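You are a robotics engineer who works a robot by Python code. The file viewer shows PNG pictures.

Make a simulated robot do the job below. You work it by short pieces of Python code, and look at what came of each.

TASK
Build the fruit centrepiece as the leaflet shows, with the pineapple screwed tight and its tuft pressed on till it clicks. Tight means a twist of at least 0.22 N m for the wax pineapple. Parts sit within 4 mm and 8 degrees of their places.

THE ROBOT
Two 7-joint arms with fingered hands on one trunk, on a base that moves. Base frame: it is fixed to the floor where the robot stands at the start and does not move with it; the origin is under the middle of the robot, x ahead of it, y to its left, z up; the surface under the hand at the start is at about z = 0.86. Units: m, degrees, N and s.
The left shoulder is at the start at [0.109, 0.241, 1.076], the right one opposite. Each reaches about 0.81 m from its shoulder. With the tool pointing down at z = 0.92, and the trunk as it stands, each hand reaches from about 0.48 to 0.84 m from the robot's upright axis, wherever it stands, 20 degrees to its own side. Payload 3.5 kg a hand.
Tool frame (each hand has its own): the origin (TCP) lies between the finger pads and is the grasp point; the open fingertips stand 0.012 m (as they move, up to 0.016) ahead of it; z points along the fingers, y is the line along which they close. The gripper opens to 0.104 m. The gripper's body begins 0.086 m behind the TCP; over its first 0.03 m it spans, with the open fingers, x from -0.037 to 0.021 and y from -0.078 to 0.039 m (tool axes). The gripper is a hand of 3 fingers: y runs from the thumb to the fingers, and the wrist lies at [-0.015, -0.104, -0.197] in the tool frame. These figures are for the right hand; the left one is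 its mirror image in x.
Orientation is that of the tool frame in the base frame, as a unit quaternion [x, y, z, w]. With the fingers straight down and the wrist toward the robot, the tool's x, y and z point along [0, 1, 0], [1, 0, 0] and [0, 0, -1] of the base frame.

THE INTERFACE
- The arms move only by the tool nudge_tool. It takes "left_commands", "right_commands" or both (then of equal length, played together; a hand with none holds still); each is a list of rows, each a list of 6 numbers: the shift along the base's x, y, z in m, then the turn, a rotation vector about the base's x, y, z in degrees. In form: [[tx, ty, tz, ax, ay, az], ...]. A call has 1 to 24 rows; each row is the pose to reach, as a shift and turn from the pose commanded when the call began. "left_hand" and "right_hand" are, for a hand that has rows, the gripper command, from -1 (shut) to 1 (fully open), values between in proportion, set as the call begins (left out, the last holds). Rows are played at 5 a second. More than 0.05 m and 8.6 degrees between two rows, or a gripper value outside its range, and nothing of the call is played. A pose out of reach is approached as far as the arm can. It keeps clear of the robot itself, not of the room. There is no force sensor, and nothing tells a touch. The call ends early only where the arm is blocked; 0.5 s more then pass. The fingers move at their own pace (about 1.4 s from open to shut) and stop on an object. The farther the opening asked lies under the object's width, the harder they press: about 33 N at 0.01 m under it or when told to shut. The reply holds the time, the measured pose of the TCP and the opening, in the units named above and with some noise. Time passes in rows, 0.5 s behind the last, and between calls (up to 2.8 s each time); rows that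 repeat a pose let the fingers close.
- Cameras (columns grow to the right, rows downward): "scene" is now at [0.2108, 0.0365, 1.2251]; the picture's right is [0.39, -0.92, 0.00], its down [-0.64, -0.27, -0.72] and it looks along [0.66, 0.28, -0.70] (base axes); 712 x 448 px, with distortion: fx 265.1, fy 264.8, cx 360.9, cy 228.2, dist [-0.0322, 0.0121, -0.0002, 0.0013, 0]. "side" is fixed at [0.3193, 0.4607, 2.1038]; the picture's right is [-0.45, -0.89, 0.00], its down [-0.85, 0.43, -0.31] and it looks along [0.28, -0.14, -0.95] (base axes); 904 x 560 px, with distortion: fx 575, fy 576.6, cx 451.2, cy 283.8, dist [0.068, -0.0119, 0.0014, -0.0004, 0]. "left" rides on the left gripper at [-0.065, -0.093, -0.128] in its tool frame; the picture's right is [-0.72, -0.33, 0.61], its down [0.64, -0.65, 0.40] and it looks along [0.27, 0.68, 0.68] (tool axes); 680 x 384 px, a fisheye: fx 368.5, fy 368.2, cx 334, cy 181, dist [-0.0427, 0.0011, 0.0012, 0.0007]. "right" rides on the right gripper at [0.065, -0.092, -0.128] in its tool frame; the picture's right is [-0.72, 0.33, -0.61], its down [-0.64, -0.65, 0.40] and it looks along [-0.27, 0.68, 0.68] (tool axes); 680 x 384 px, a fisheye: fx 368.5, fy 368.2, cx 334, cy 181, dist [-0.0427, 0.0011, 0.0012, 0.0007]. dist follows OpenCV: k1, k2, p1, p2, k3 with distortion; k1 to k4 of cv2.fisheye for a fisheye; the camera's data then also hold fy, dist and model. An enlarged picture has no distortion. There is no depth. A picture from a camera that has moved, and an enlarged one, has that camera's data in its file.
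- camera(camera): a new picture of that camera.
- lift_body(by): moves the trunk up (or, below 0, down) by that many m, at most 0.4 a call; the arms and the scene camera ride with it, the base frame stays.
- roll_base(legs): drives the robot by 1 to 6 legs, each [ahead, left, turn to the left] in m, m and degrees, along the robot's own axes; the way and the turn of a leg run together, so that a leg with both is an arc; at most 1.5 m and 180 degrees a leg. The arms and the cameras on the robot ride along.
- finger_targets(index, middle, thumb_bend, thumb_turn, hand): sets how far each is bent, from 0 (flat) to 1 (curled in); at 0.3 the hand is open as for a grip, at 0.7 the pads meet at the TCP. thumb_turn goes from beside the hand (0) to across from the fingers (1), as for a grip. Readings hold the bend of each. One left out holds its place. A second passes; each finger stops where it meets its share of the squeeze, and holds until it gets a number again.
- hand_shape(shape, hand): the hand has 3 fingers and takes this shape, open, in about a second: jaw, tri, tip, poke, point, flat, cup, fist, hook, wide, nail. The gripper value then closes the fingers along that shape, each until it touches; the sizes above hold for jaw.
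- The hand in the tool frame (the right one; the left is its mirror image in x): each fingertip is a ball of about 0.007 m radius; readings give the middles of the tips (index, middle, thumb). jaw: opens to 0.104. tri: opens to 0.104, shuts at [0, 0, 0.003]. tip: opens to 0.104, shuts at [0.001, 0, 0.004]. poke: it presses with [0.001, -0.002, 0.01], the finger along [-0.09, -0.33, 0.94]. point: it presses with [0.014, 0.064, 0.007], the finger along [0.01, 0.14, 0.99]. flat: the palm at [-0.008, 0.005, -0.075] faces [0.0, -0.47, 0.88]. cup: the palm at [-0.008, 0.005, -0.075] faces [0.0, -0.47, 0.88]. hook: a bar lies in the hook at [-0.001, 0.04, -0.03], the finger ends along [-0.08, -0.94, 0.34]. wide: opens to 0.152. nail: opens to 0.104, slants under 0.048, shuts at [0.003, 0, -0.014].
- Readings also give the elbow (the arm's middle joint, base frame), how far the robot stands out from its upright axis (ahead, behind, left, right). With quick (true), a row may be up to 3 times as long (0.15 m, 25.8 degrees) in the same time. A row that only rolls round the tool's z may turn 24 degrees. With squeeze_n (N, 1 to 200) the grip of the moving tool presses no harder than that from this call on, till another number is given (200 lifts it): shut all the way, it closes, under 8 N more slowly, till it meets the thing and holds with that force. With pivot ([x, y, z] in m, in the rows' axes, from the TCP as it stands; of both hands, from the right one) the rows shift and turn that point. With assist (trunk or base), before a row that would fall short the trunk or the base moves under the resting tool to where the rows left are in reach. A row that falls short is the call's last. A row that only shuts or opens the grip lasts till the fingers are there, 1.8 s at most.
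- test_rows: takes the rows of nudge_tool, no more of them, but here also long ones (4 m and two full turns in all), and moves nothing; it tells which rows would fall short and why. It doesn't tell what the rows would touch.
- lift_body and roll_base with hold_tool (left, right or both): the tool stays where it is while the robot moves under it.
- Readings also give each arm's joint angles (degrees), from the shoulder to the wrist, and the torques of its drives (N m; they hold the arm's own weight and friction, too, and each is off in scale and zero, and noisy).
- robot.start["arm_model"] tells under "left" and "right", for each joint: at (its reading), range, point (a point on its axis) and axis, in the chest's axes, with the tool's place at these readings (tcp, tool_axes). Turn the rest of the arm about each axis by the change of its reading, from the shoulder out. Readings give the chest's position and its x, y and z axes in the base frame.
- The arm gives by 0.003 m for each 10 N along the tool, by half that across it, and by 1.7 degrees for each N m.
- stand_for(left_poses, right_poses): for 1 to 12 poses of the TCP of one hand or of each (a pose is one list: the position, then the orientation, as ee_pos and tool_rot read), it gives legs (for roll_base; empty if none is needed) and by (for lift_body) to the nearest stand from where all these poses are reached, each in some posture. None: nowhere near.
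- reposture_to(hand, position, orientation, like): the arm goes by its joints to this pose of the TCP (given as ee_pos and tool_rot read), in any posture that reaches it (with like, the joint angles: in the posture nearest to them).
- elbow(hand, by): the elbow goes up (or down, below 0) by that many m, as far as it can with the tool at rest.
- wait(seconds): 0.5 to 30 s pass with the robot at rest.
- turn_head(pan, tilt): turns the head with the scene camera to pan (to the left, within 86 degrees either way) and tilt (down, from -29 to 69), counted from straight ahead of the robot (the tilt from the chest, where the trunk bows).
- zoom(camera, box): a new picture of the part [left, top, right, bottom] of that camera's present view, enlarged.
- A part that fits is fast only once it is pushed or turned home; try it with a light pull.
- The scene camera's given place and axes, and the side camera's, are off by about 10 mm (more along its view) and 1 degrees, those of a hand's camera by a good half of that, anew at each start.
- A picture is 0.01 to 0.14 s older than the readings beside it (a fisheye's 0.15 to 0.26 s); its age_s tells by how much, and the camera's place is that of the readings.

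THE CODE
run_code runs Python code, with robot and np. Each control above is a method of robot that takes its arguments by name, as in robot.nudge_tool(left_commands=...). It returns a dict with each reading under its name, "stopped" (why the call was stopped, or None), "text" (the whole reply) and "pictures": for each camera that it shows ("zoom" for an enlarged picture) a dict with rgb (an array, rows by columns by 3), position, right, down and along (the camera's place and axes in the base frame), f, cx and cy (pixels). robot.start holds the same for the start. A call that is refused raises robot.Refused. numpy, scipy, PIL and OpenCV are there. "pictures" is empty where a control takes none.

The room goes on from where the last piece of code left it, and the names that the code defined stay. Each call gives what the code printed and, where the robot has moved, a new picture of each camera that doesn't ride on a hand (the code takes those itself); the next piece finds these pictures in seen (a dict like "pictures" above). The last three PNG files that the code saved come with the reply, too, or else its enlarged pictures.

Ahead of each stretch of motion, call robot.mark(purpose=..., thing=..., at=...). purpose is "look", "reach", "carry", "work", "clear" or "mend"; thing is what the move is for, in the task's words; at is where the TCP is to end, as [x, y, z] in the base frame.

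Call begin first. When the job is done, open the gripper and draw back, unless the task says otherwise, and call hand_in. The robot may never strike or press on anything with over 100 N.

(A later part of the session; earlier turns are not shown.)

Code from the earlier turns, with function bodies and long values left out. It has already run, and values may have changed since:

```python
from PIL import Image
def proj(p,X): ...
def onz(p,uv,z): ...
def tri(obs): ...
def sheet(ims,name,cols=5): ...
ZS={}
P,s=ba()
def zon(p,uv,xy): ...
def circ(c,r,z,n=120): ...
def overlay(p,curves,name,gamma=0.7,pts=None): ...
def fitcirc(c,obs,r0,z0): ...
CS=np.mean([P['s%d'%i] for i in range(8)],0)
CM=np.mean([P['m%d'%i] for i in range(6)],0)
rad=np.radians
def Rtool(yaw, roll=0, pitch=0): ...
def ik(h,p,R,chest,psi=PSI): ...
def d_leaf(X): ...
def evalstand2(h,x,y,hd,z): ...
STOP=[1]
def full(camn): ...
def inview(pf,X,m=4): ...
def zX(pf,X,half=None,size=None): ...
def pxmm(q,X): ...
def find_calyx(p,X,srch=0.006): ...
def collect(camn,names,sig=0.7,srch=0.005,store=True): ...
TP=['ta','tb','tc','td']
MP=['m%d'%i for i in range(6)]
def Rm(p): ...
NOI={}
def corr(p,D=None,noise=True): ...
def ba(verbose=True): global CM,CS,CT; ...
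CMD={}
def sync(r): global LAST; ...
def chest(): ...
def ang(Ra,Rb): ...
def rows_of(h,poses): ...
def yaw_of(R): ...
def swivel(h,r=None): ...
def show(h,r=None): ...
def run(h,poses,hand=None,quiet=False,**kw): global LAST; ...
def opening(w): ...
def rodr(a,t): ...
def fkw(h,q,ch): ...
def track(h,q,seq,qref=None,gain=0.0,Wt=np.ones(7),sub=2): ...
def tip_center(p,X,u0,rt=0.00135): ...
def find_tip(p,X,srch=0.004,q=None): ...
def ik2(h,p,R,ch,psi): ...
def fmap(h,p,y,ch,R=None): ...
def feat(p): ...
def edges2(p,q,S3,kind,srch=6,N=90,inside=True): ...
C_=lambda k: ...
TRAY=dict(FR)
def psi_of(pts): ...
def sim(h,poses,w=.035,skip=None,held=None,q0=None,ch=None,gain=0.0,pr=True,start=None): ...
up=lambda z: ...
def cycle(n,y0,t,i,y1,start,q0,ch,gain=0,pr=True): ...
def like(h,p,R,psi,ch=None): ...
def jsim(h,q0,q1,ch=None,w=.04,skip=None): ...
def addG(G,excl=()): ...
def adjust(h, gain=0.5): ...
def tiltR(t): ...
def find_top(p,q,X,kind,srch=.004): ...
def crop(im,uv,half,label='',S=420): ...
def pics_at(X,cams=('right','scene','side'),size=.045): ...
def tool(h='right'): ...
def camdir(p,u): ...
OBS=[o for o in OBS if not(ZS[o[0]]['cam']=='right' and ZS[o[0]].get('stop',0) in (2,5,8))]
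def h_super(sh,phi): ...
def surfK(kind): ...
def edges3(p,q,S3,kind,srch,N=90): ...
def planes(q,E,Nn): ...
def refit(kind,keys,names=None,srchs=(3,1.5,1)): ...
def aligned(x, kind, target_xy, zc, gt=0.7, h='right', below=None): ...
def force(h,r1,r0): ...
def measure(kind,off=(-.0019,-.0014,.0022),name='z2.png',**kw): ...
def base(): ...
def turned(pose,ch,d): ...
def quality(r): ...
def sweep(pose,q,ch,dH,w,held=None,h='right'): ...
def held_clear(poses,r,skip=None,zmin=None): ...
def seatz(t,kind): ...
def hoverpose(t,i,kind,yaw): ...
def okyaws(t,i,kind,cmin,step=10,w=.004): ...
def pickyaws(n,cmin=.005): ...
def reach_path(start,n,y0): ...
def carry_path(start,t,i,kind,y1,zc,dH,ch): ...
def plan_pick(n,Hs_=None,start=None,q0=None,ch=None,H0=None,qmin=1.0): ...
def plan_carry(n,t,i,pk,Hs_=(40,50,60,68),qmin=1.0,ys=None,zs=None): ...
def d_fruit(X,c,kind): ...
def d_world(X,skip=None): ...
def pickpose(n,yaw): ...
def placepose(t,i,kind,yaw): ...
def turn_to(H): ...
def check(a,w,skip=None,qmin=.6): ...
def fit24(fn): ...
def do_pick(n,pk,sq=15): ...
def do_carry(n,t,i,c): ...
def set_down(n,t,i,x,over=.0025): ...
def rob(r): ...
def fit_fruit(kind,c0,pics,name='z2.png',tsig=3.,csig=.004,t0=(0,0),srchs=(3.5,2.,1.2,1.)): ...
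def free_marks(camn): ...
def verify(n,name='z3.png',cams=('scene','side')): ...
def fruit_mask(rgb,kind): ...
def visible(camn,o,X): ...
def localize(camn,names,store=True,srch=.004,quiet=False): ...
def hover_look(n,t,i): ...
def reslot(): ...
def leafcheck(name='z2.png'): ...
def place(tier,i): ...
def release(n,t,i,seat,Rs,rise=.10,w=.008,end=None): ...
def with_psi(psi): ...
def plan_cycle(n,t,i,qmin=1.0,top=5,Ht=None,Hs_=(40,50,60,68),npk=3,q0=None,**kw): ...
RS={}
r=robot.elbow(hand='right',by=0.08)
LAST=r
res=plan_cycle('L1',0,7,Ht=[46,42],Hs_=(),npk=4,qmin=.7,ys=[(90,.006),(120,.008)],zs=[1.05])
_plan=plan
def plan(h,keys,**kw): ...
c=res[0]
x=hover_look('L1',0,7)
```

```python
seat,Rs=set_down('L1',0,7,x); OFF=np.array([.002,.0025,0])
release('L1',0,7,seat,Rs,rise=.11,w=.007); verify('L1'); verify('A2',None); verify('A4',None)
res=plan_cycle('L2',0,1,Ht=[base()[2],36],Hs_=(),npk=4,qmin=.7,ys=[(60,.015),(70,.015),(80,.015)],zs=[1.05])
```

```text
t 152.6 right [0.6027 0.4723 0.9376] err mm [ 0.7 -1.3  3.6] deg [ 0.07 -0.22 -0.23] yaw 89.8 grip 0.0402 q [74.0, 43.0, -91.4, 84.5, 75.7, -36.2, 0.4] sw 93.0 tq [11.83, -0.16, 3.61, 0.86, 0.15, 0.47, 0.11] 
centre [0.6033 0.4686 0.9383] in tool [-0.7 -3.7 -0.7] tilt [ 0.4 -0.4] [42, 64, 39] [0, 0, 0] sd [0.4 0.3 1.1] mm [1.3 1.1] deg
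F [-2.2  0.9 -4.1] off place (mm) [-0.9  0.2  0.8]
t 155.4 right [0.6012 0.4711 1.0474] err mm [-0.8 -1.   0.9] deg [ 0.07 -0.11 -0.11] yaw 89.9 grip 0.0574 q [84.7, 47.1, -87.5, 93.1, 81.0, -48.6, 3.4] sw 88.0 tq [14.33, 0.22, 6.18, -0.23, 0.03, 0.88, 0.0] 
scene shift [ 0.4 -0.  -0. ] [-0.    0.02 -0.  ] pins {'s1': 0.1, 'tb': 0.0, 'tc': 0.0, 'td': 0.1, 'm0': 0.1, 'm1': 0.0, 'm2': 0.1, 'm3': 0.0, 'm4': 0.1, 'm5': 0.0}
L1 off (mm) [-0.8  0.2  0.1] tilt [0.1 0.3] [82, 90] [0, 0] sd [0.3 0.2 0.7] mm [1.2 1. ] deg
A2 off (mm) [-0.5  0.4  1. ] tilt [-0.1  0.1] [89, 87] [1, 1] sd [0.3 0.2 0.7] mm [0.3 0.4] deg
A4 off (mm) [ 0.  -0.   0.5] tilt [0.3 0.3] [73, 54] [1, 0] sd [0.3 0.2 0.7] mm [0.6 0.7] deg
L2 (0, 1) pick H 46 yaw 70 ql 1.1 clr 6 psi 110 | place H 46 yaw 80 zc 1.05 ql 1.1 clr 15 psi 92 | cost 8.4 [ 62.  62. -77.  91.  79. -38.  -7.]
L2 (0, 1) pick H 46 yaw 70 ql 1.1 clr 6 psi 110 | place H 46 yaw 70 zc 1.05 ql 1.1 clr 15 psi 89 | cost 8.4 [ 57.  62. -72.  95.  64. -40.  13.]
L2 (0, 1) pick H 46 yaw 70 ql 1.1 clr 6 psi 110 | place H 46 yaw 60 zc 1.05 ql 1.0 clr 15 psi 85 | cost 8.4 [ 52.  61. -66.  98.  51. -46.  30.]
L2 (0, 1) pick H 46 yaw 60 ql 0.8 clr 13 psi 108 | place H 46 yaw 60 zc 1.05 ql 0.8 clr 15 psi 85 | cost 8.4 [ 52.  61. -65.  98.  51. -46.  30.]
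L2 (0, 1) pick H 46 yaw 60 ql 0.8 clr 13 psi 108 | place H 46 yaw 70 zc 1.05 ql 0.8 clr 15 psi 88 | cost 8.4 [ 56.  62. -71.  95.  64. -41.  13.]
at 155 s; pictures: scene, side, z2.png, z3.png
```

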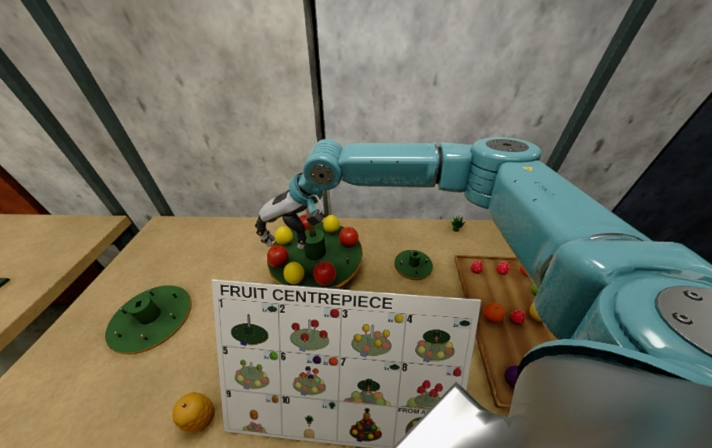

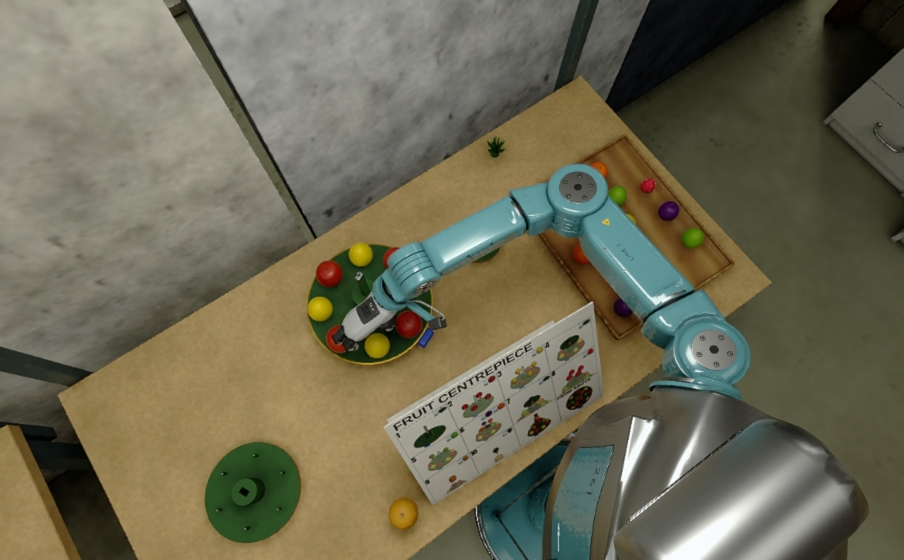

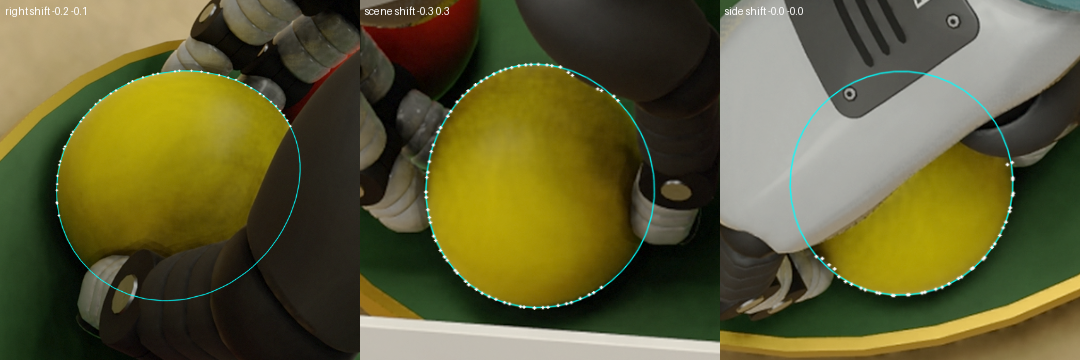

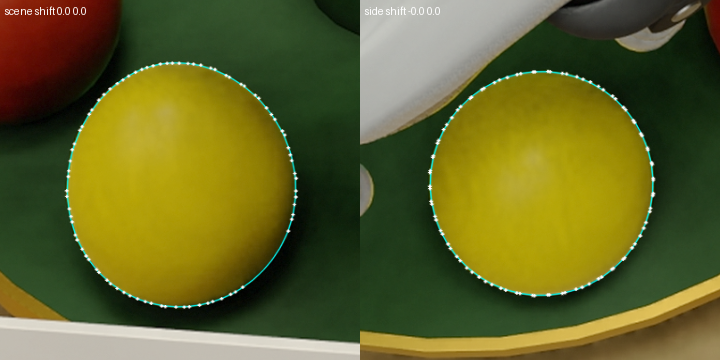

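```python
c=res[0]
do_pick('L2',c['pk']); do_carry('L2',0,1,c); x=hover_look('L2',0,1)
```

```text
n 21 hand 0.006 leaf 0.043 arm 0.098 margin 13(j2) err 0.000 dq 11 psi 89..110 end 110 L 0.481 [ 107.  130. -131.   80.  131.  -53.  -95.]
t 160.0 right [ 0.6174 -0.1494  0.8951] err mm [ 0.3 -0.9  1.6] deg [ 0.09 -0.13  0.19] yaw 70.2 grip 0.0681 q [109.8, 131.0, -130.3, 79.7, 127.3, -55.1, -93.9] sw 102.0 tq [-3.51, -4.16, 4.67, -0.2, 0.39, 0.03, 0.17] 
grip 0.0435 [[0.0064, 0.0275, 0.004], [-0.011, 0.0271, 0.0031], [-0.0002, -0.0308, 0.0033]]
n 21 hand 0.011 leaf 0.089 arm 0.100 margin 12(j2) err 0.000 dq 9 psi 90..106 end 93 L 0.437 [ 70.  65. -83.  94.  82. -39.  -5.]
t 166.2 right [0.6772 0.3462 0.9694] err mm [ 0.4 -1.2 -0.5] deg [0.02 0.23 0.02] yaw 80.0 grip 0.0414 q [71.4, 65.2, -84.8, 94.7, 82.8, -38.9, -5.3] sw 92.0 tq [11.55, 3.4, 6.22, 0.26, -0.01, 0.83, 0.11] 
right no pins
scene shift [0.1 0.1 0.1] [-0.01  0.03  0.01] pins {'tb': 0.1, 'tc': 0.1, 'td': 0.2, 'm0': 0.0, 'm1': 0.1, 'm2': 0.1, 'm3': 0.0, 'm4': 0.2, 'm5': 0.2}
centre [0.6773 0.3434 0.9684] in tool [-0.6 -2.7  1. ] tilt [-0.5  2.9] [50, 81, 42] [0, 0, 0] sd [0.4 0.2 0.6] mm [0.9 0.9] deg
hole - pin (mm) [-2.4 -1.4 11. ]
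at 166 s; pictures: scene, side, z1.png
```

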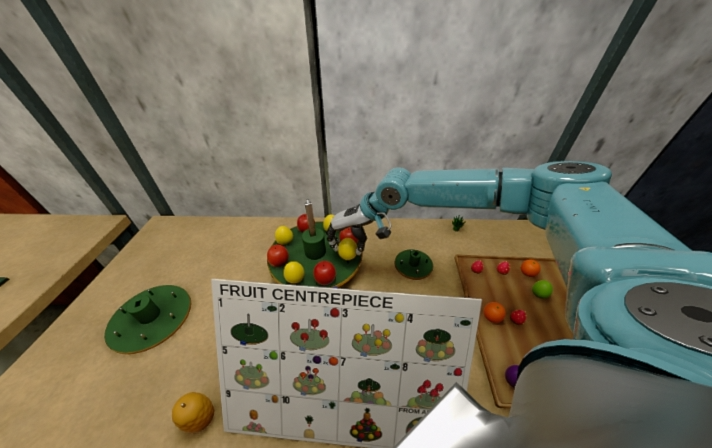

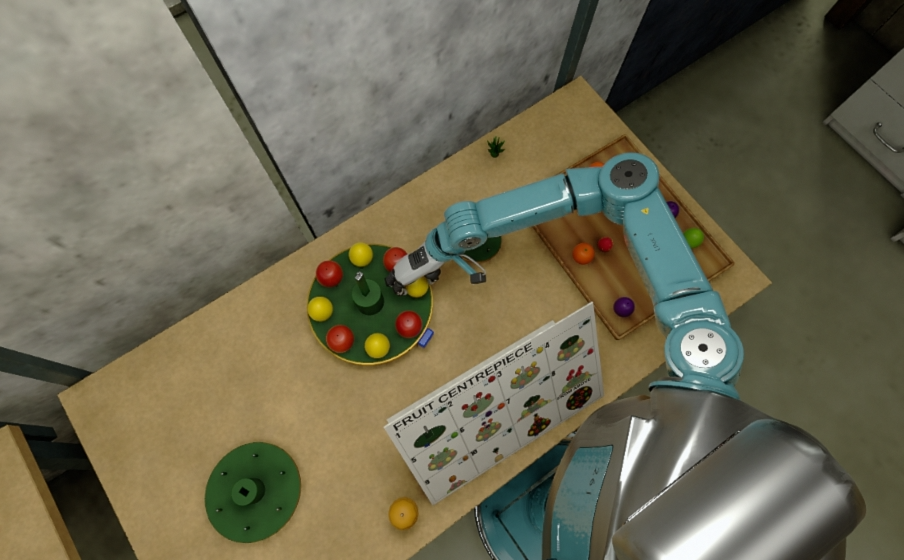

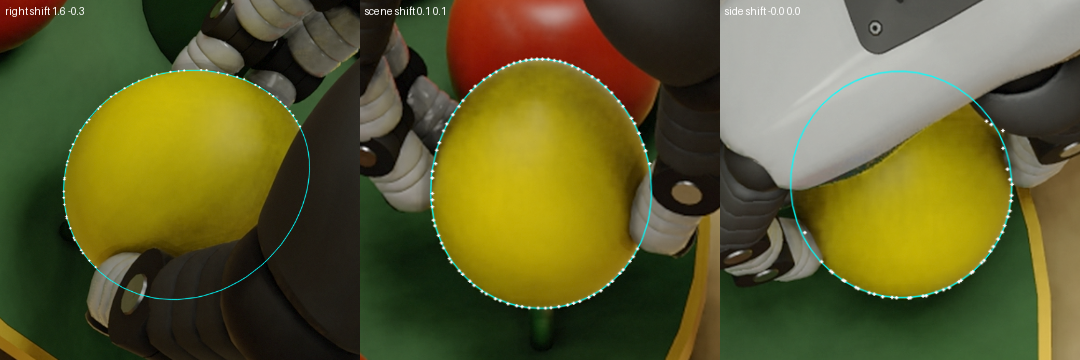

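```python
seat,Rs=set_down('L2',0,1,x)
release('L2',0,1,seat,Rs,rise=.11,w=.010); verify('L2')
ims=[]
pf=full('scene'); ZS['sc_mid']=zX(pf,CM+up(.005),size=.07); ZS['sc_mast2']=zX(pf,np.r_[CS[:2],1.08],size=.03)
pf=full('left'); ZS['l_mid']=zX(pf,CM+up(.005),size=.08); localize('left',MP,store=True)
for j,k in enumerate(['sc_mid','sc_mast2','l_mid']): Image.fromarray((255*(ZS[k]['rgb']/255.)**.7).astype(np.uint8)).save(f'y{j+1}.png')
```

```text
t 168.1 right [0.6791 0.3483 0.9383] err mm [ 1.  -0.3  1.8] deg [ 0.07  0.25 -0.1 ] yaw 79.9 grip 0.0414 q [67.8, 63.4, -85.7, 92.4, 78.2, -34.0, -4.3] sw 94.0 tq [10.27, 2.67, 4.43, -0.05, -0.23, 0.68, 0.07] 
centre [0.6789 0.3447 0.9378] in tool [-0.5 -3.5  0.5] tilt [-0.5  0.4] [51, 76, 37] [0, 0, 0] sd [0.4 0.3 1. ] mm [1.1 1. ] deg
F [ 0.3  2.  -5.1] off place (mm) [0.6 0.1 0.3]
t 170.8 right [0.6765 0.3441 1.0505] err mm [-1.5 -3.7  1.5] deg [0.04 0.02 0.02] yaw 80.0 grip 0.0604 q [78.7, 68.7, -80.9, 101.2, 82.9, -48.5, -1.7] sw 88.0 tq [11.24, 1.67, 5.73, -0.12, 0.07, 0.85, 0.02] 
scene shift [ 0.2 -0.   0. ] [-0.01  0.02  0.01] pins {'tb': 0.1, 'tc': 0.1, 'td': 0.1, 'm0': 0.0, 'm1': 0.1, 'm2': 0.1, 'm3': 0.1, 'm4': 0.1, 'm5': 0.1}
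L2 off (mm) [ 0.9  0.2 -0.3] tilt [-0.2  0.1] [81, 90] [0, 0] sd [0.4 0.2 0.7] mm [1.1 1. ] deg
left shift [ 0.5 -0.5 -0.2] [0.06 0.06 0.03] pins {'m0': 0.1, 'm1': 0.1, 'm2': 0.2, 'm3': 0.1, 'm4': 0.2, 'm5': 0.0}
at 171 s; pictures: scene, side, y1.png, y2.png, y3.png
```

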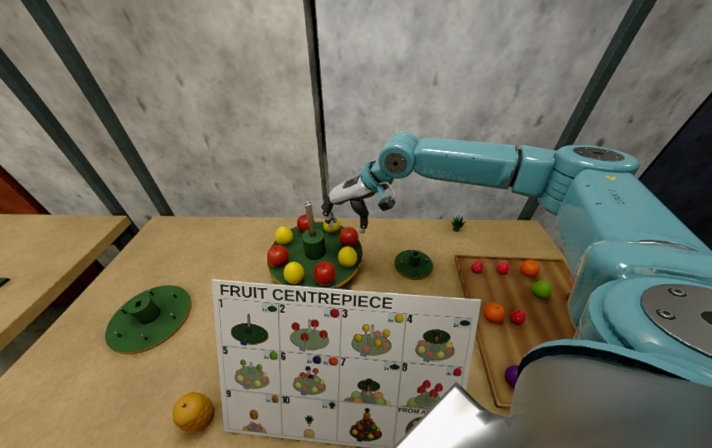

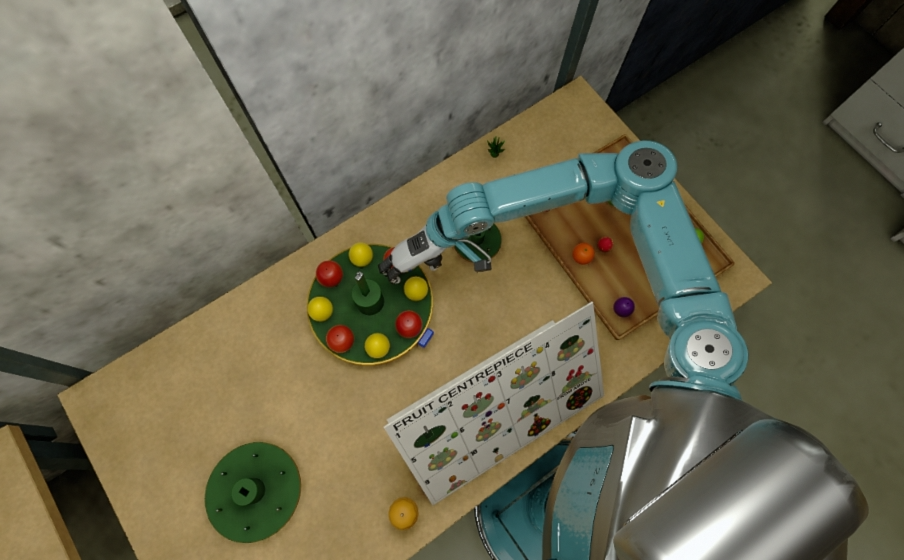

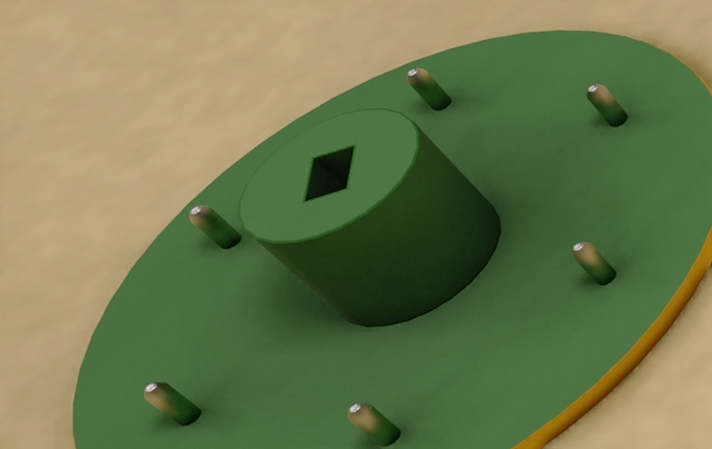

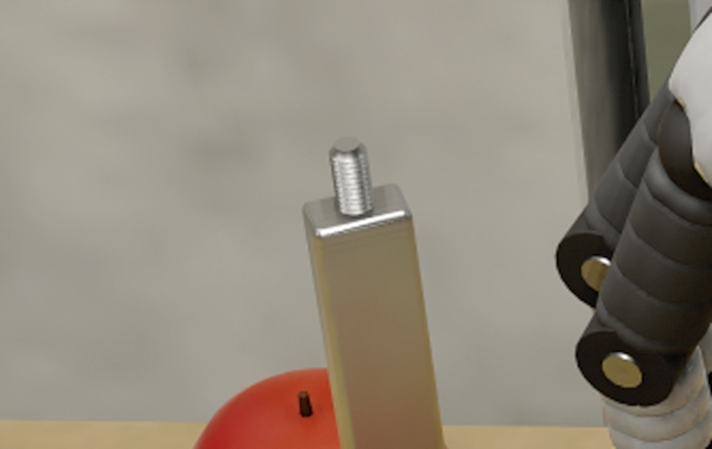

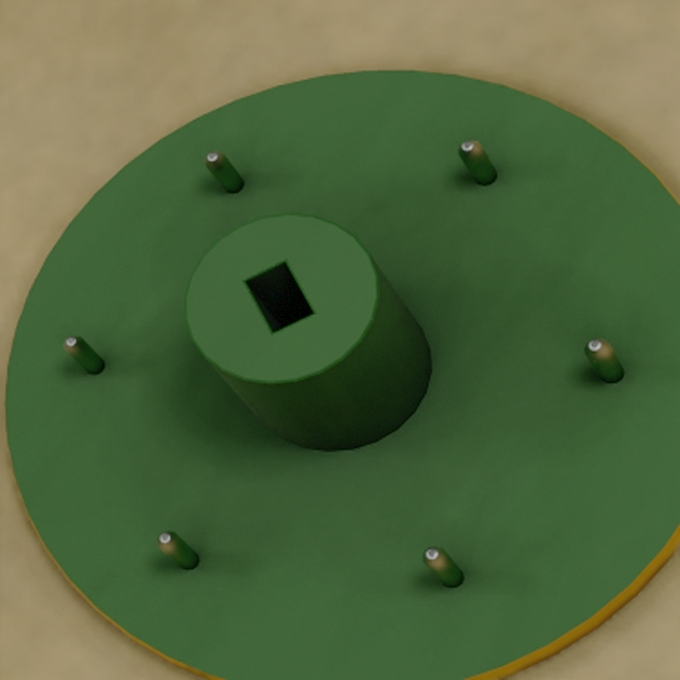

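```python
C_=lambda k:corr(ZS[k])
hc=[tri([(C_('l_mid'),a),(C_('sc_mid'),b)]) for a,b in zip([(245,281),(286,261),(314,314),(273,333)],[(313,157),(355,145),(347,188),(304,201)])]
HC=np.array([h[0] for h in hc]); print(HC,[h[1] for h in hc]); e=np.roll(HC,-1,0)-HC; print('sides',np.linalg.norm(e,axis=1),np.degrees(np.arctan2(e[:,1],e[:,0])),'centre',HC.mean(0),CM)
print('pin base',[zon(C_('l_mid'),u,P[n][:2]) for u,n in [((450,577),'m1'),((611,372),'m0'),((485,175),'m5')]])
print('hub r',np.linalg.norm(onz(C_('l_mid'),[(187,303),(378,290),(290,214),(275,382)],HC[:,2].mean())[:,:2]-CM[:2],axis=1))
print('plate/bottom',fitcirc(CM,[('l_mid',[(7,385),(395,70),(575,628)]),('sc_mid',[(73,410),(575,30),(620,365)])],.092,.868), 'edge bottom',[zon(C_('sc_mid'),(635,375),CM[:2]+.092*(lambda v:v/np.linalg.norm(v))(onz(C_('sc_mid'),(635,375),.86)[:2]-CM[:2]))])
print('stud',tri([(C_('sc_mast2'),(346,144)),(C_('sd_mast'),(344,169))]),P['stud'],CS)
mc=[tri([(C_('sc_mast2'),a),(C_('sd_mast'),b)]) for a,b in zip([(303,204),(397,183),(413,215),(318,238)],[(296,234),(364,136),(426,174),(356,271)])]
MC=np.array([h[0] for h in mc]); print(MC,[h[1] for h in mc]); e=np.roll(MC,-1,0)-MC; print('sides',np.linalg.norm(e,axis=1),np.degrees(np.arctan2(e[:,1],e[:,0])),MC.mean(0))
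print('a0',place(0,0)[1],'mid pins',np.degrees(np.angle(np.mean([complex(*(P['m%d'%k]-CM)[:2])*np.exp(1j*rad(60*(k-4))) for k in range(6)]))))
qL=np.array(LAST['left_joint angles'])
for H in [0,8,15]:
    stL,c_=turned(CMD['left'],chest(),H-base()[2])
    for y0 in [50,65,80]:
        pk=np.r_[CM[:2],.91]; R0=Rtool(y0); R1=Rtool(y0-92.6); print(H,y0)
        r1=sim('left',plan('left',[(pk+up(.12),R0),(pk,R0)],start=stL),.033,q0=qL,ch=c_)
        r2=sim('left',plan('left',[(pk+up(.26),R0),(np.r_[CS[:2],1.18],R1),(np.r_[CS[:2],1.026],R1)],start=(pk,R0)),.024,q0=r1['q'],ch=c_)
```

```text
[[0.4679 0.8159 0.9219]
 [0.4742 0.8067 0.9214]
 [0.4601 0.7977 0.9211]
 [0.4538 0.8066 0.9218]] [array([0.0001, 0.0001]), array([0., 0.]), array([0.0002, 0.0002]), array([0.0001, 0.0001])]
sides [0.0111 0.0168 0.0109 0.0169] [ -55.5447 -147.3158  125.2545   33.317 ] centre [0.464  0.8067 0.9215] [0.4638 0.807  0.8891]
pin base [(np.float64(0.8698014772474119), np.float64(1.415794625416488e-05)), (np.float64(0.8702304988066789), np.float64(0.0003289094796104184)), (np.float64(0.8703819572025435), np.float64(0.0001939792472723996))]
hub r [0.023  0.0239 0.0237 0.0237]
plate/bottom (array([0.0922, 0.8685]), np.float64(0.0006421535891402846)) edge bottom [(np.float64(0.8591820670291719), np.float64(0.00016110931793933157))]
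stud (array([0.7034, 0.4436, 1.0955]), array([0.0001, 0.0001])) [0.7038 0.4431 1.0954] [0.7032 0.4435 0.9304]
[[0.703  0.4522 1.0831]
 [0.7112 0.4394 1.0828]
 [0.7031 0.4344 1.083 ]
 [0.6954 0.4474 1.0826]] [array([0.0002, 0.0002]), array([0.0001, 0.0001]), array([0.0002, 0.0002]), array([0.0002, 0.0002])]
sides [0.0153 0.0095 0.0152 0.009 ] [ -57.2909 -148.3897  120.7114   32.1004] [0.7032 0.4433 1.0829]
a0 -149.0969988968379 mid pins 33.45733610375438
0 50
n 19 hand 0.033 leaf 0.123 arm 0.166 margin -0(j6) err 0.000 dq 7 psi 62..118 end 118 L 0.432 [ 61.  89. -95.  96.  36. -43.  92.]
n 26 hand -0.002 leaf 0.118 arm 0.065 margin 35(j4) err 0.000 dq 9 psi 68..116 end 73 L 0.514 [ 72.  40. -66.  68.  84. -58. -22.]
0 65
n 19 hand 0.033 leaf 0.122 arm 0.146 margin -0(j6) err 0.000 dq 7 psi 62..115 end 115 L 0.433 [ 60.  86. -92.  95.  38. -56. 104.]
n 26 hand -0.002 leaf 0.115 arm 0.060 margin 24(j6) err 0.000 dq 9 psi 71..113 end 76 L 0.492 [ 73.  42. -69.  76.  71. -55.   4.]
0 80
n 20 hand 0.033 leaf 0.120 arm 0.133 margin -0(j6) err 0.000 dq 6 psi 62..111 end 111 L 0.441 [ 61.  82. -90.  93.  42. -67. 113.]
n 26 hand -0.002 leaf 0.121 arm 0.057 margin 13(j6) err 0.000 dq 8 psi 73..110 end 78 L 0.477 [ 74.  43. -73.  82.  59. -58.  29.]
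8 50
n 18 hand 0.033 leaf 0.130 arm 0.166 margin 0(j6) err 0.000 dq 6 psi 62..106 end 106 L 0.450 [ 57.  77. -82.  90.  38. -48.  82.]
n 26 hand -0.002 leaf 0.118 arm 0.052 margin 32(j6) err 0.000 dq 10 psi 66..105 end 68 L 0.546 [ 76.  24. -66.  52.  85. -60. -31.]
8 65
n 18 hand 0.033 leaf 0.132 arm 0.146 margin -0(j6) err 0.000 dq 6 psi 62..103 end 103 L 0.452 [ 58.  73. -82.  90.  38. -61.  95.]
n 26 hand -0.002 leaf 0.115 arm 0.050 margin 22(j6) err 0.000 dq 10 psi 69..102 end 72 L 0.525 [ 75.  27. -69.  63.  73. -56.  -4.]
8 80
n 19 hand 0.033 leaf 0.129 arm 0.133 margin -0(j6) err 0.000 dq 6 psi 62..100 end 100 L 0.463 [ 60.  69. -82.  86.  40. -72. 106.]
n 26 hand -0.002 leaf 0.121 arm 0.047 margin 11(j6) err 0.000 dq 9 psi 72..100 end 75 L 0.509 [ 76.  28. -73.  70.  60. -57.  21.]
15 50
n 17 hand 0.033 leaf 0.134 arm 0.166 margin 0(j6) err 0.000 dq 6 psi 62..96 end 96 L 0.470 [ 58.  65. -77.  84.  39. -52.  74.]
n 26 hand -0.002 leaf 0.118 arm 0.053 margin 28(j4) err 0.000 dq 12 psi 63..95 end 63 L 0.575 [ 80.   6. -64.  30.  87. -61. -43.]
15 65
n 18 hand 0.033 leaf 0.137 arm 0.146 margin 0(j6) err 0.000 dq 5 psi 62..94 end 94 L 0.473 [ 60.  62. -78.  83.  36. -63.  88.]
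n 26 hand -0.002 leaf 0.115 arm 0.045 margin 21(j6) err 0.000 dq 11 psi 67..94 end 68 L 0.554 [ 78.  13. -69.  48.  75. -56. -14.]
15 80
n 18 hand 0.033 leaf 0.129 arm 0.133 margin -0(j6) err 0.000 dq 6 psi 63..93 end 93 L 0.484 [ 62.  57. -79.  79.  37. -74. 100.]
n 26 hand -0.002 leaf 0.121 arm 0.043 margin 12(j6) err 0.000 dq 9 psi 71..92 end 72 L 0.539 [ 78.  15. -73.  56.  62. -55.  13.]
at 171 s; pictures: none, as the robot has not moved
```

```python
H1=.0617; ZTAB=.8598; HUBTOP=.9762
def check(a,w,skip=None,qmin=.6,h='right',ignore_hand=False):
    r_=sim(h,a,w,skip)
    if min(9 if ignore_hand else r_['hand']/.003,r_['leaf']/.02,r_['arm']/.025,2-r_['err']*500)<qmin: raise RuntimeError('path too tight')
    t=robot.test_rows(**{h+'_commands':rows_of(h,a[::int(np.ceil(len(a)/23))]+[a[-1]])})['text'].split('\n')[0]
    if 'every row' not in t: raise RuntimeError(t)
RL=Rtool(65); OFFL=np.array([-.002,.002,0]); pkL=np.r_[CM[:2],ZTAB+H1-.009]+RL@OFFL
print('sweep',sweep(CMD['right'],LAST['right_joint angles'],chest(),3-base()[2],.03))
robot.mark(purpose='reach',thing='middle tier',at=pkL.tolist())
turn_to(3); keep={h:[CMD[h][0]] for h in CMD}
r=robot.turn_head(pan=-10,tilt=42); LAST=r; STOP[0]+=1
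for h in CMD: CMD[h]=((CMD[h][0]+np.array(r[h+'_ee_pos']))/2,CMD[h][1])
a=plan('left',[(pkL+up(.16),RL),(pkL+up(.045),RL)],blend=.08,slow_end=.006); check(a,.033,h='left')
run('left',a+[a[-1]],hand=opening(.066))
localize('left',MP,store=True,srch=.005); Image.fromarray(full('left')['rgb']).save('z1.png')
```

```text
sweep 1.9218493518740702
turned to [0.0954, 0.1969, 3.3] t 173.3  
n 19 hand 0.081 leaf 0.144 arm 0.149 margin -0(j6) err 0.000 dq 7 psi 62..106 end 106 L 0.423 [ 64.  85. -85.  98.  42. -63.  95.]
t 178.8 left [0.4676 0.8066 0.9574] err mm [ 1.1 -1.3 -0.1] deg [-0.14 -0.09 -0.29] yaw 64.7 grip 0.0665 q [76.5, 85.2, -98.5, 98.3, 43.0, -61.9, 95.5] sw 105.0 tq [7.83, 2.75, 6.76, -0.39, -0.56, 0.07, 0.19] 
left shift [-1.1 -0.4 -1.4] [ 0.02 -0.03  0.01] pins {'m0': 0.7, 'm3': 0.5, 'm4': 0.2, 'm5': 0.1}
at 179 s; pictures: scene, side, z1.png
```

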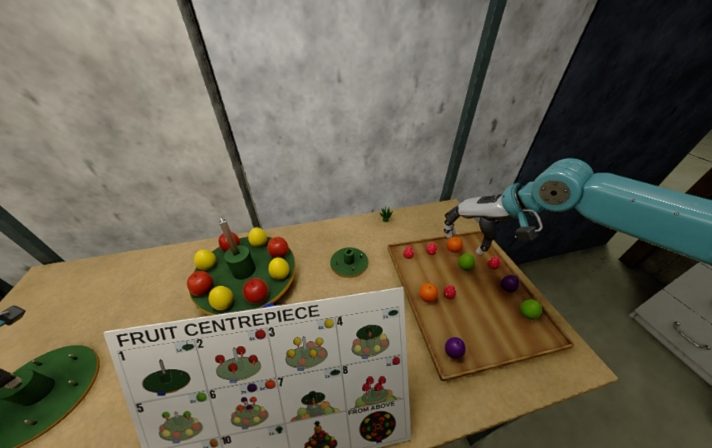

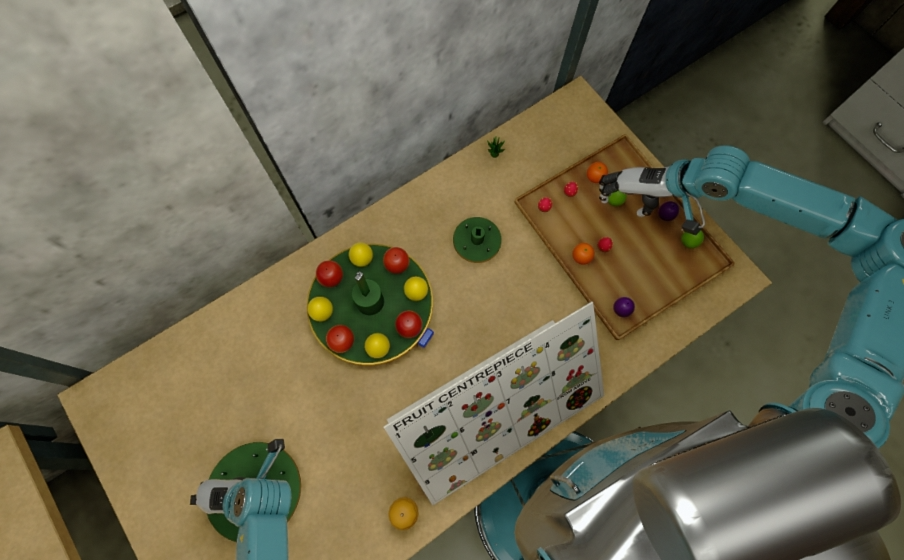

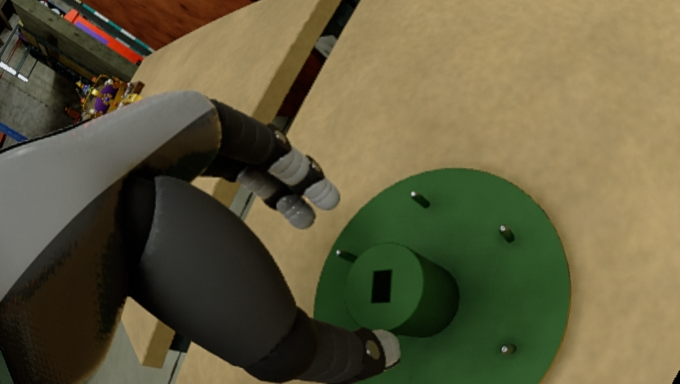

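```python
OBS=[o for o in OBS if not(ZS[o[0]]['cam']=='left' and ZS[o[0]].get('stop')==STOP[0])]
g,im=collect('left',['m0','m3','m4','m5']); addG(g); sheet(im,'z1.png',4)
NSIG={'scene':(.001,.06),'left':(.0011,.1),'right':(.0011,.1)}
ba()
def true_tcp(h):
    pf=full(h); d=NOI.get((h,STOP[0]),np.zeros(6)); R=Rm(pf); pt=np.array(LAST[h+'_ee_pos']); return pt+R@d[:3]+np.cross(R@d[3:],pt-pf['position'])
print('true tcp',true_tcp('left'),'cmd',CMD['left'][0],CM)
```

```text
scene [ -1.5 -10.  -14.3] [ 0.04  0.03 -0.8 ] +- [0.8 1.  0.9]
side [ 2.9 -0.9  1.3] [ 0.08  0.63 -0.34] +- [2.  2.2 1.5]
left [ 0.3 -3.1 13.5] [ 0.01 -0.52 -0.13] +- [1.2 1.1 1.1]
right [3.5 0.6 1. ] [-0.08  0.43 -0.55] +- [1.  1.1 1.1]
('scene', 3) [-2.1 -0.4  0.5] [ 0.01 -0.01  0.01]
('scene', 5) [ 0.4 -0.  -0. ] [ 0.01  0.01 -0.01]
('scene', 8) [ 0.4 -0.1 -0. ] [ 0.    0.01 -0.01]
('scene', 9) [ 0.3 -0.1 -0. ] [ 0.    0.01 -0.01]
('scene', 21) [ 0.4  0.  -0.2] [0.01 0.01 0.  ]
('scene', 29) [-0.2  0.1 -0. ] [ 0.   -0.   -0.01]
rms 0.4156315260131558 [('sd_leaf', 'lfL', np.float64(1.2)), ('l_tray', 'P1', np.float64(1.2)), ('scene_3_57', 'pp', np.float64(1.1)), ('sd_rf', 'rightt', np.float64(1.1))]
CS [0.7037 0.4444 0.93  ] +- [0.0009 0.0009 0.0012] CT [0.746  0.1601 0.8817] CM [0.4638 0.8083 0.8882] {'A1': [0.7797, -0.2518, 0.9227], 'A2': [0.6871, -0.1082, 0.9226], 'A3': [0.5526, -0.191, 0.9227], 'A4': [0.4625, -0.1257, 0.9226], 'pp': [0.2918, 0.5572, 0.9462]}
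true tcp [0.4673 0.8067 0.9588] cmd [0.4665 0.8079 0.9575] [0.4638 0.8083 0.8882]
at 179 s; pictures: z1.png
```

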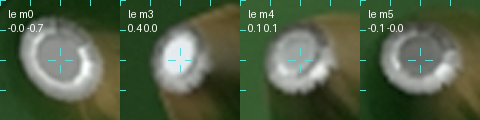

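```python
reslot(); ZTAB=CM[2]-.0292
CMD['left']=((true_tcp('left')*2+CMD['left'][0])/3,CMD['left'][1])
pkL=np.r_[CM[:2],ZTAB+H1-.009]+RL@OFFL
run('left',plan('left',[(pkL,RL)],v=.022,slow_end=.005))
run('left',[CMD['left']]*2,hand=-1,squeeze_n=25); print(LAST['left_fingertips'])
g,im=collect('left',MP); g2,im2=collect('side',MP); sheet(im+im2,'z1.png',6); Image.fromarray(full('left')['rgb']).save('z2.png')
```

```text
t 180.1 left [0.467  0.8073 0.91  ] err mm [ 0.6 -2.  -1.7] deg [-0.14 -0.09 -0.29] yaw 64.7 grip 0.0665 q [73.0, 80.3, -103.9, 92.5, 39.1, -55.4, 102.5] sw 111.0 tq [8.68, 4.17, 6.41, -0.59, -0.46, 0.03, 0.15] 
t 181.9 left [0.4668 0.8074 0.9102] err mm [ 0.4 -1.9 -1.5] deg [-0.05 -0.22 -0.29] yaw 64.7 grip 0.0368 q [73.0, 80.3, -103.9, 92.5, 39.1, -55.4, 102.5] sw 111.0 tq [9.98, 4.44, 6.53, -0.4, -0.41, -0.1, 0.12] 
[[-0.0061, 0.0257, 0.0045], [0.0122, 0.0262, 0.0042], [0.0008, -0.029, 0.0036]]
at 182 s; pictures: scene, side, z1.png, z2.png
```

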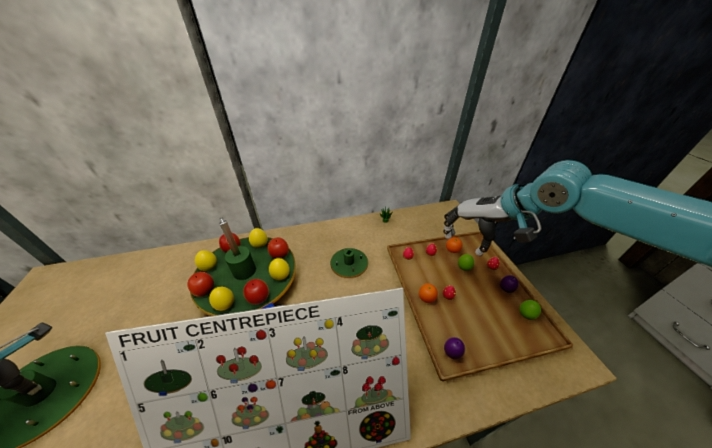

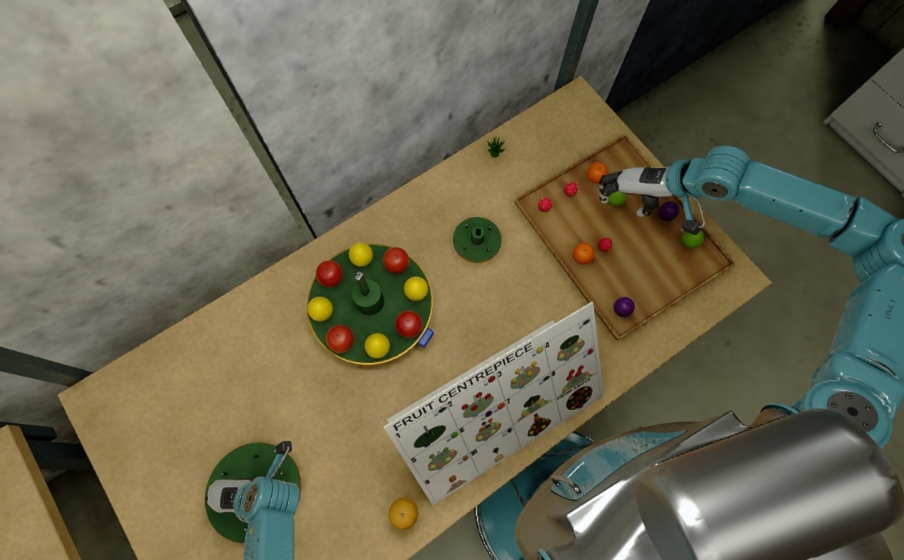

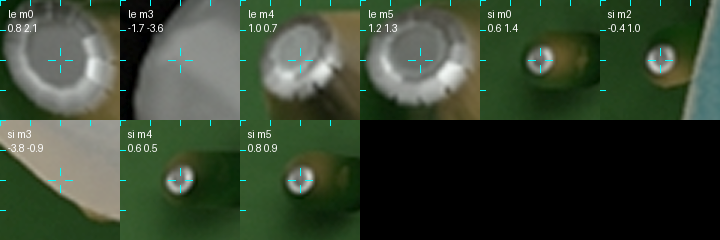

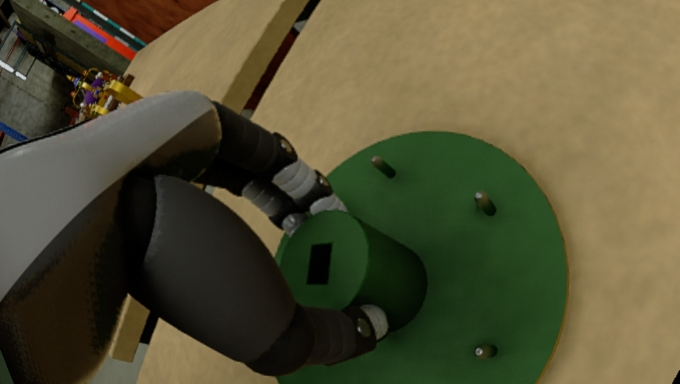

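```python
p0,R0=CMD['left']; R1=Rtool(65-92.5); hov=np.r_[CS[:2],1.0955+.012+H1-.009]+R1@OFFL
robot.mark(purpose='carry',thing='middle tier',at=(np.r_[hov[:2],HUBTOP+H1-.009]).tolist())
a=plan('left',[(p0+up(.2),R0),(np.array([.60,.60,1.20]),Rtool(5)),(hov+up(.035),R1),(hov,R1)],blend=[.12,.08,.03],slow_end=.005,slow_start=.008); check(a,.024,h='left')
T=np.array([p for p,R in a]); rim=np.concatenate([circ(t,.095,t[2]-.056,24) for t in T[3:]]); print(len(a),'plate clearance',d_leaf(rim).min(),min(t[2]-.053-1.0955 for t in T if np.linalg.norm(t[:2]-CS[:2])<.11))
```

```text
n 23 hand 0.044 leaf 0.144 arm 0.149 margin 32(j6) err 0.000 dq 8 psi 81..113 end 82 L 0.502 [ 95.  38. -80.  72.  85. -63.   4.]
23 plate clearance 0.090719630756442 0.011700000000000266
at 182 s; pictures: scene, side
```

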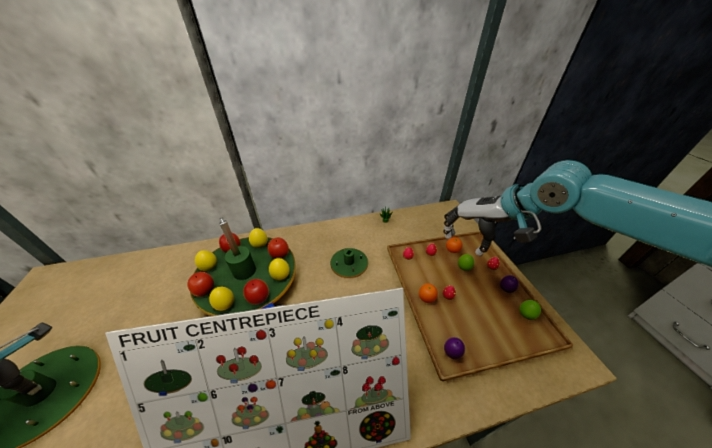

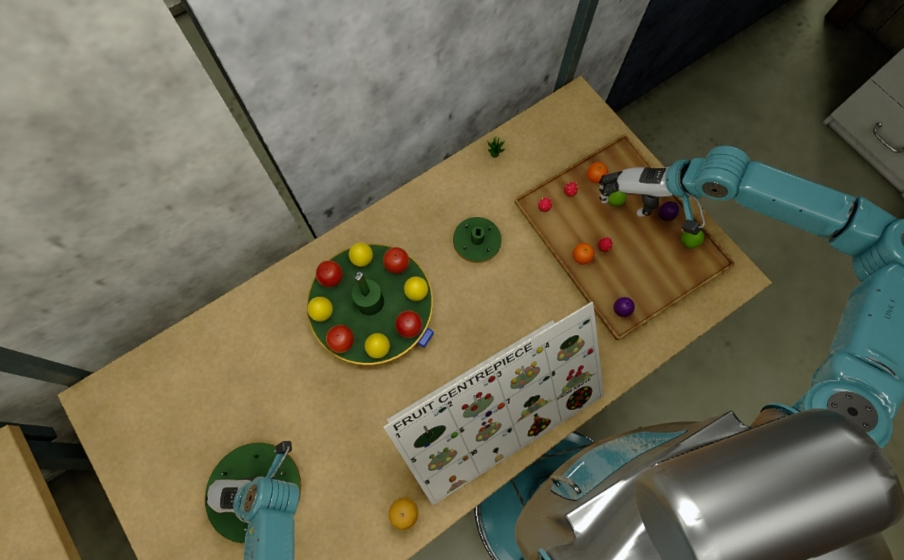

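```python
localize('scene',TP+['O1','O2'],store=False)
zs=zX(full('scene'),P['stud'],size=.02); ZS['sc_stud3']=zs; print(proj(corr(zs),P['stud']),pxmm(corr(zs),P['stud']))
overlay(zs,[circ(CS,.0017,P['stud'][2],24)],'z1.png',.8)
run('left',a+[a[-1]]); print(LAST['left_fingertips'])
Image.fromarray(zX(full('side'),hov-up(.03),size=.12)['rgb']).save('z2.png'); Image.fromarray(zX(full('scene'),hov-up(.04),size=.11)['rgb']).save('z3.png')
```

```text
scene shift [ 0.6 -0.2  0.1] [-0.    0.03 -0.  ] pins {'tb': 0.1, 'tc': 0.1, 'td': 0.0, 'O1': 0.1, 'O2': 0.1}
[358.2789 225.0673] 6.983944632715313
t 186.8 left [0.7044 0.4413 1.158 ] err mm [-0.2 -0.4 -2.2] deg [-0.04 -0.16  0.02] yaw -27.5 grip 0.036 q [96.5, 38.8, -82.8, 73.2, 86.7, -62.0, 4.5] sw 83.0 tq [22.16, 0.04, 8.35, 0.44, -0.03, 1.12, 0.2] 
[[-0.006, 0.025, 0.0042], [0.0122, 0.0262, 0.0042], [0.0008, -0.029, 0.0036]]
at 187 s; pictures: scene, side, z1.png, z2.png, z3.png
```

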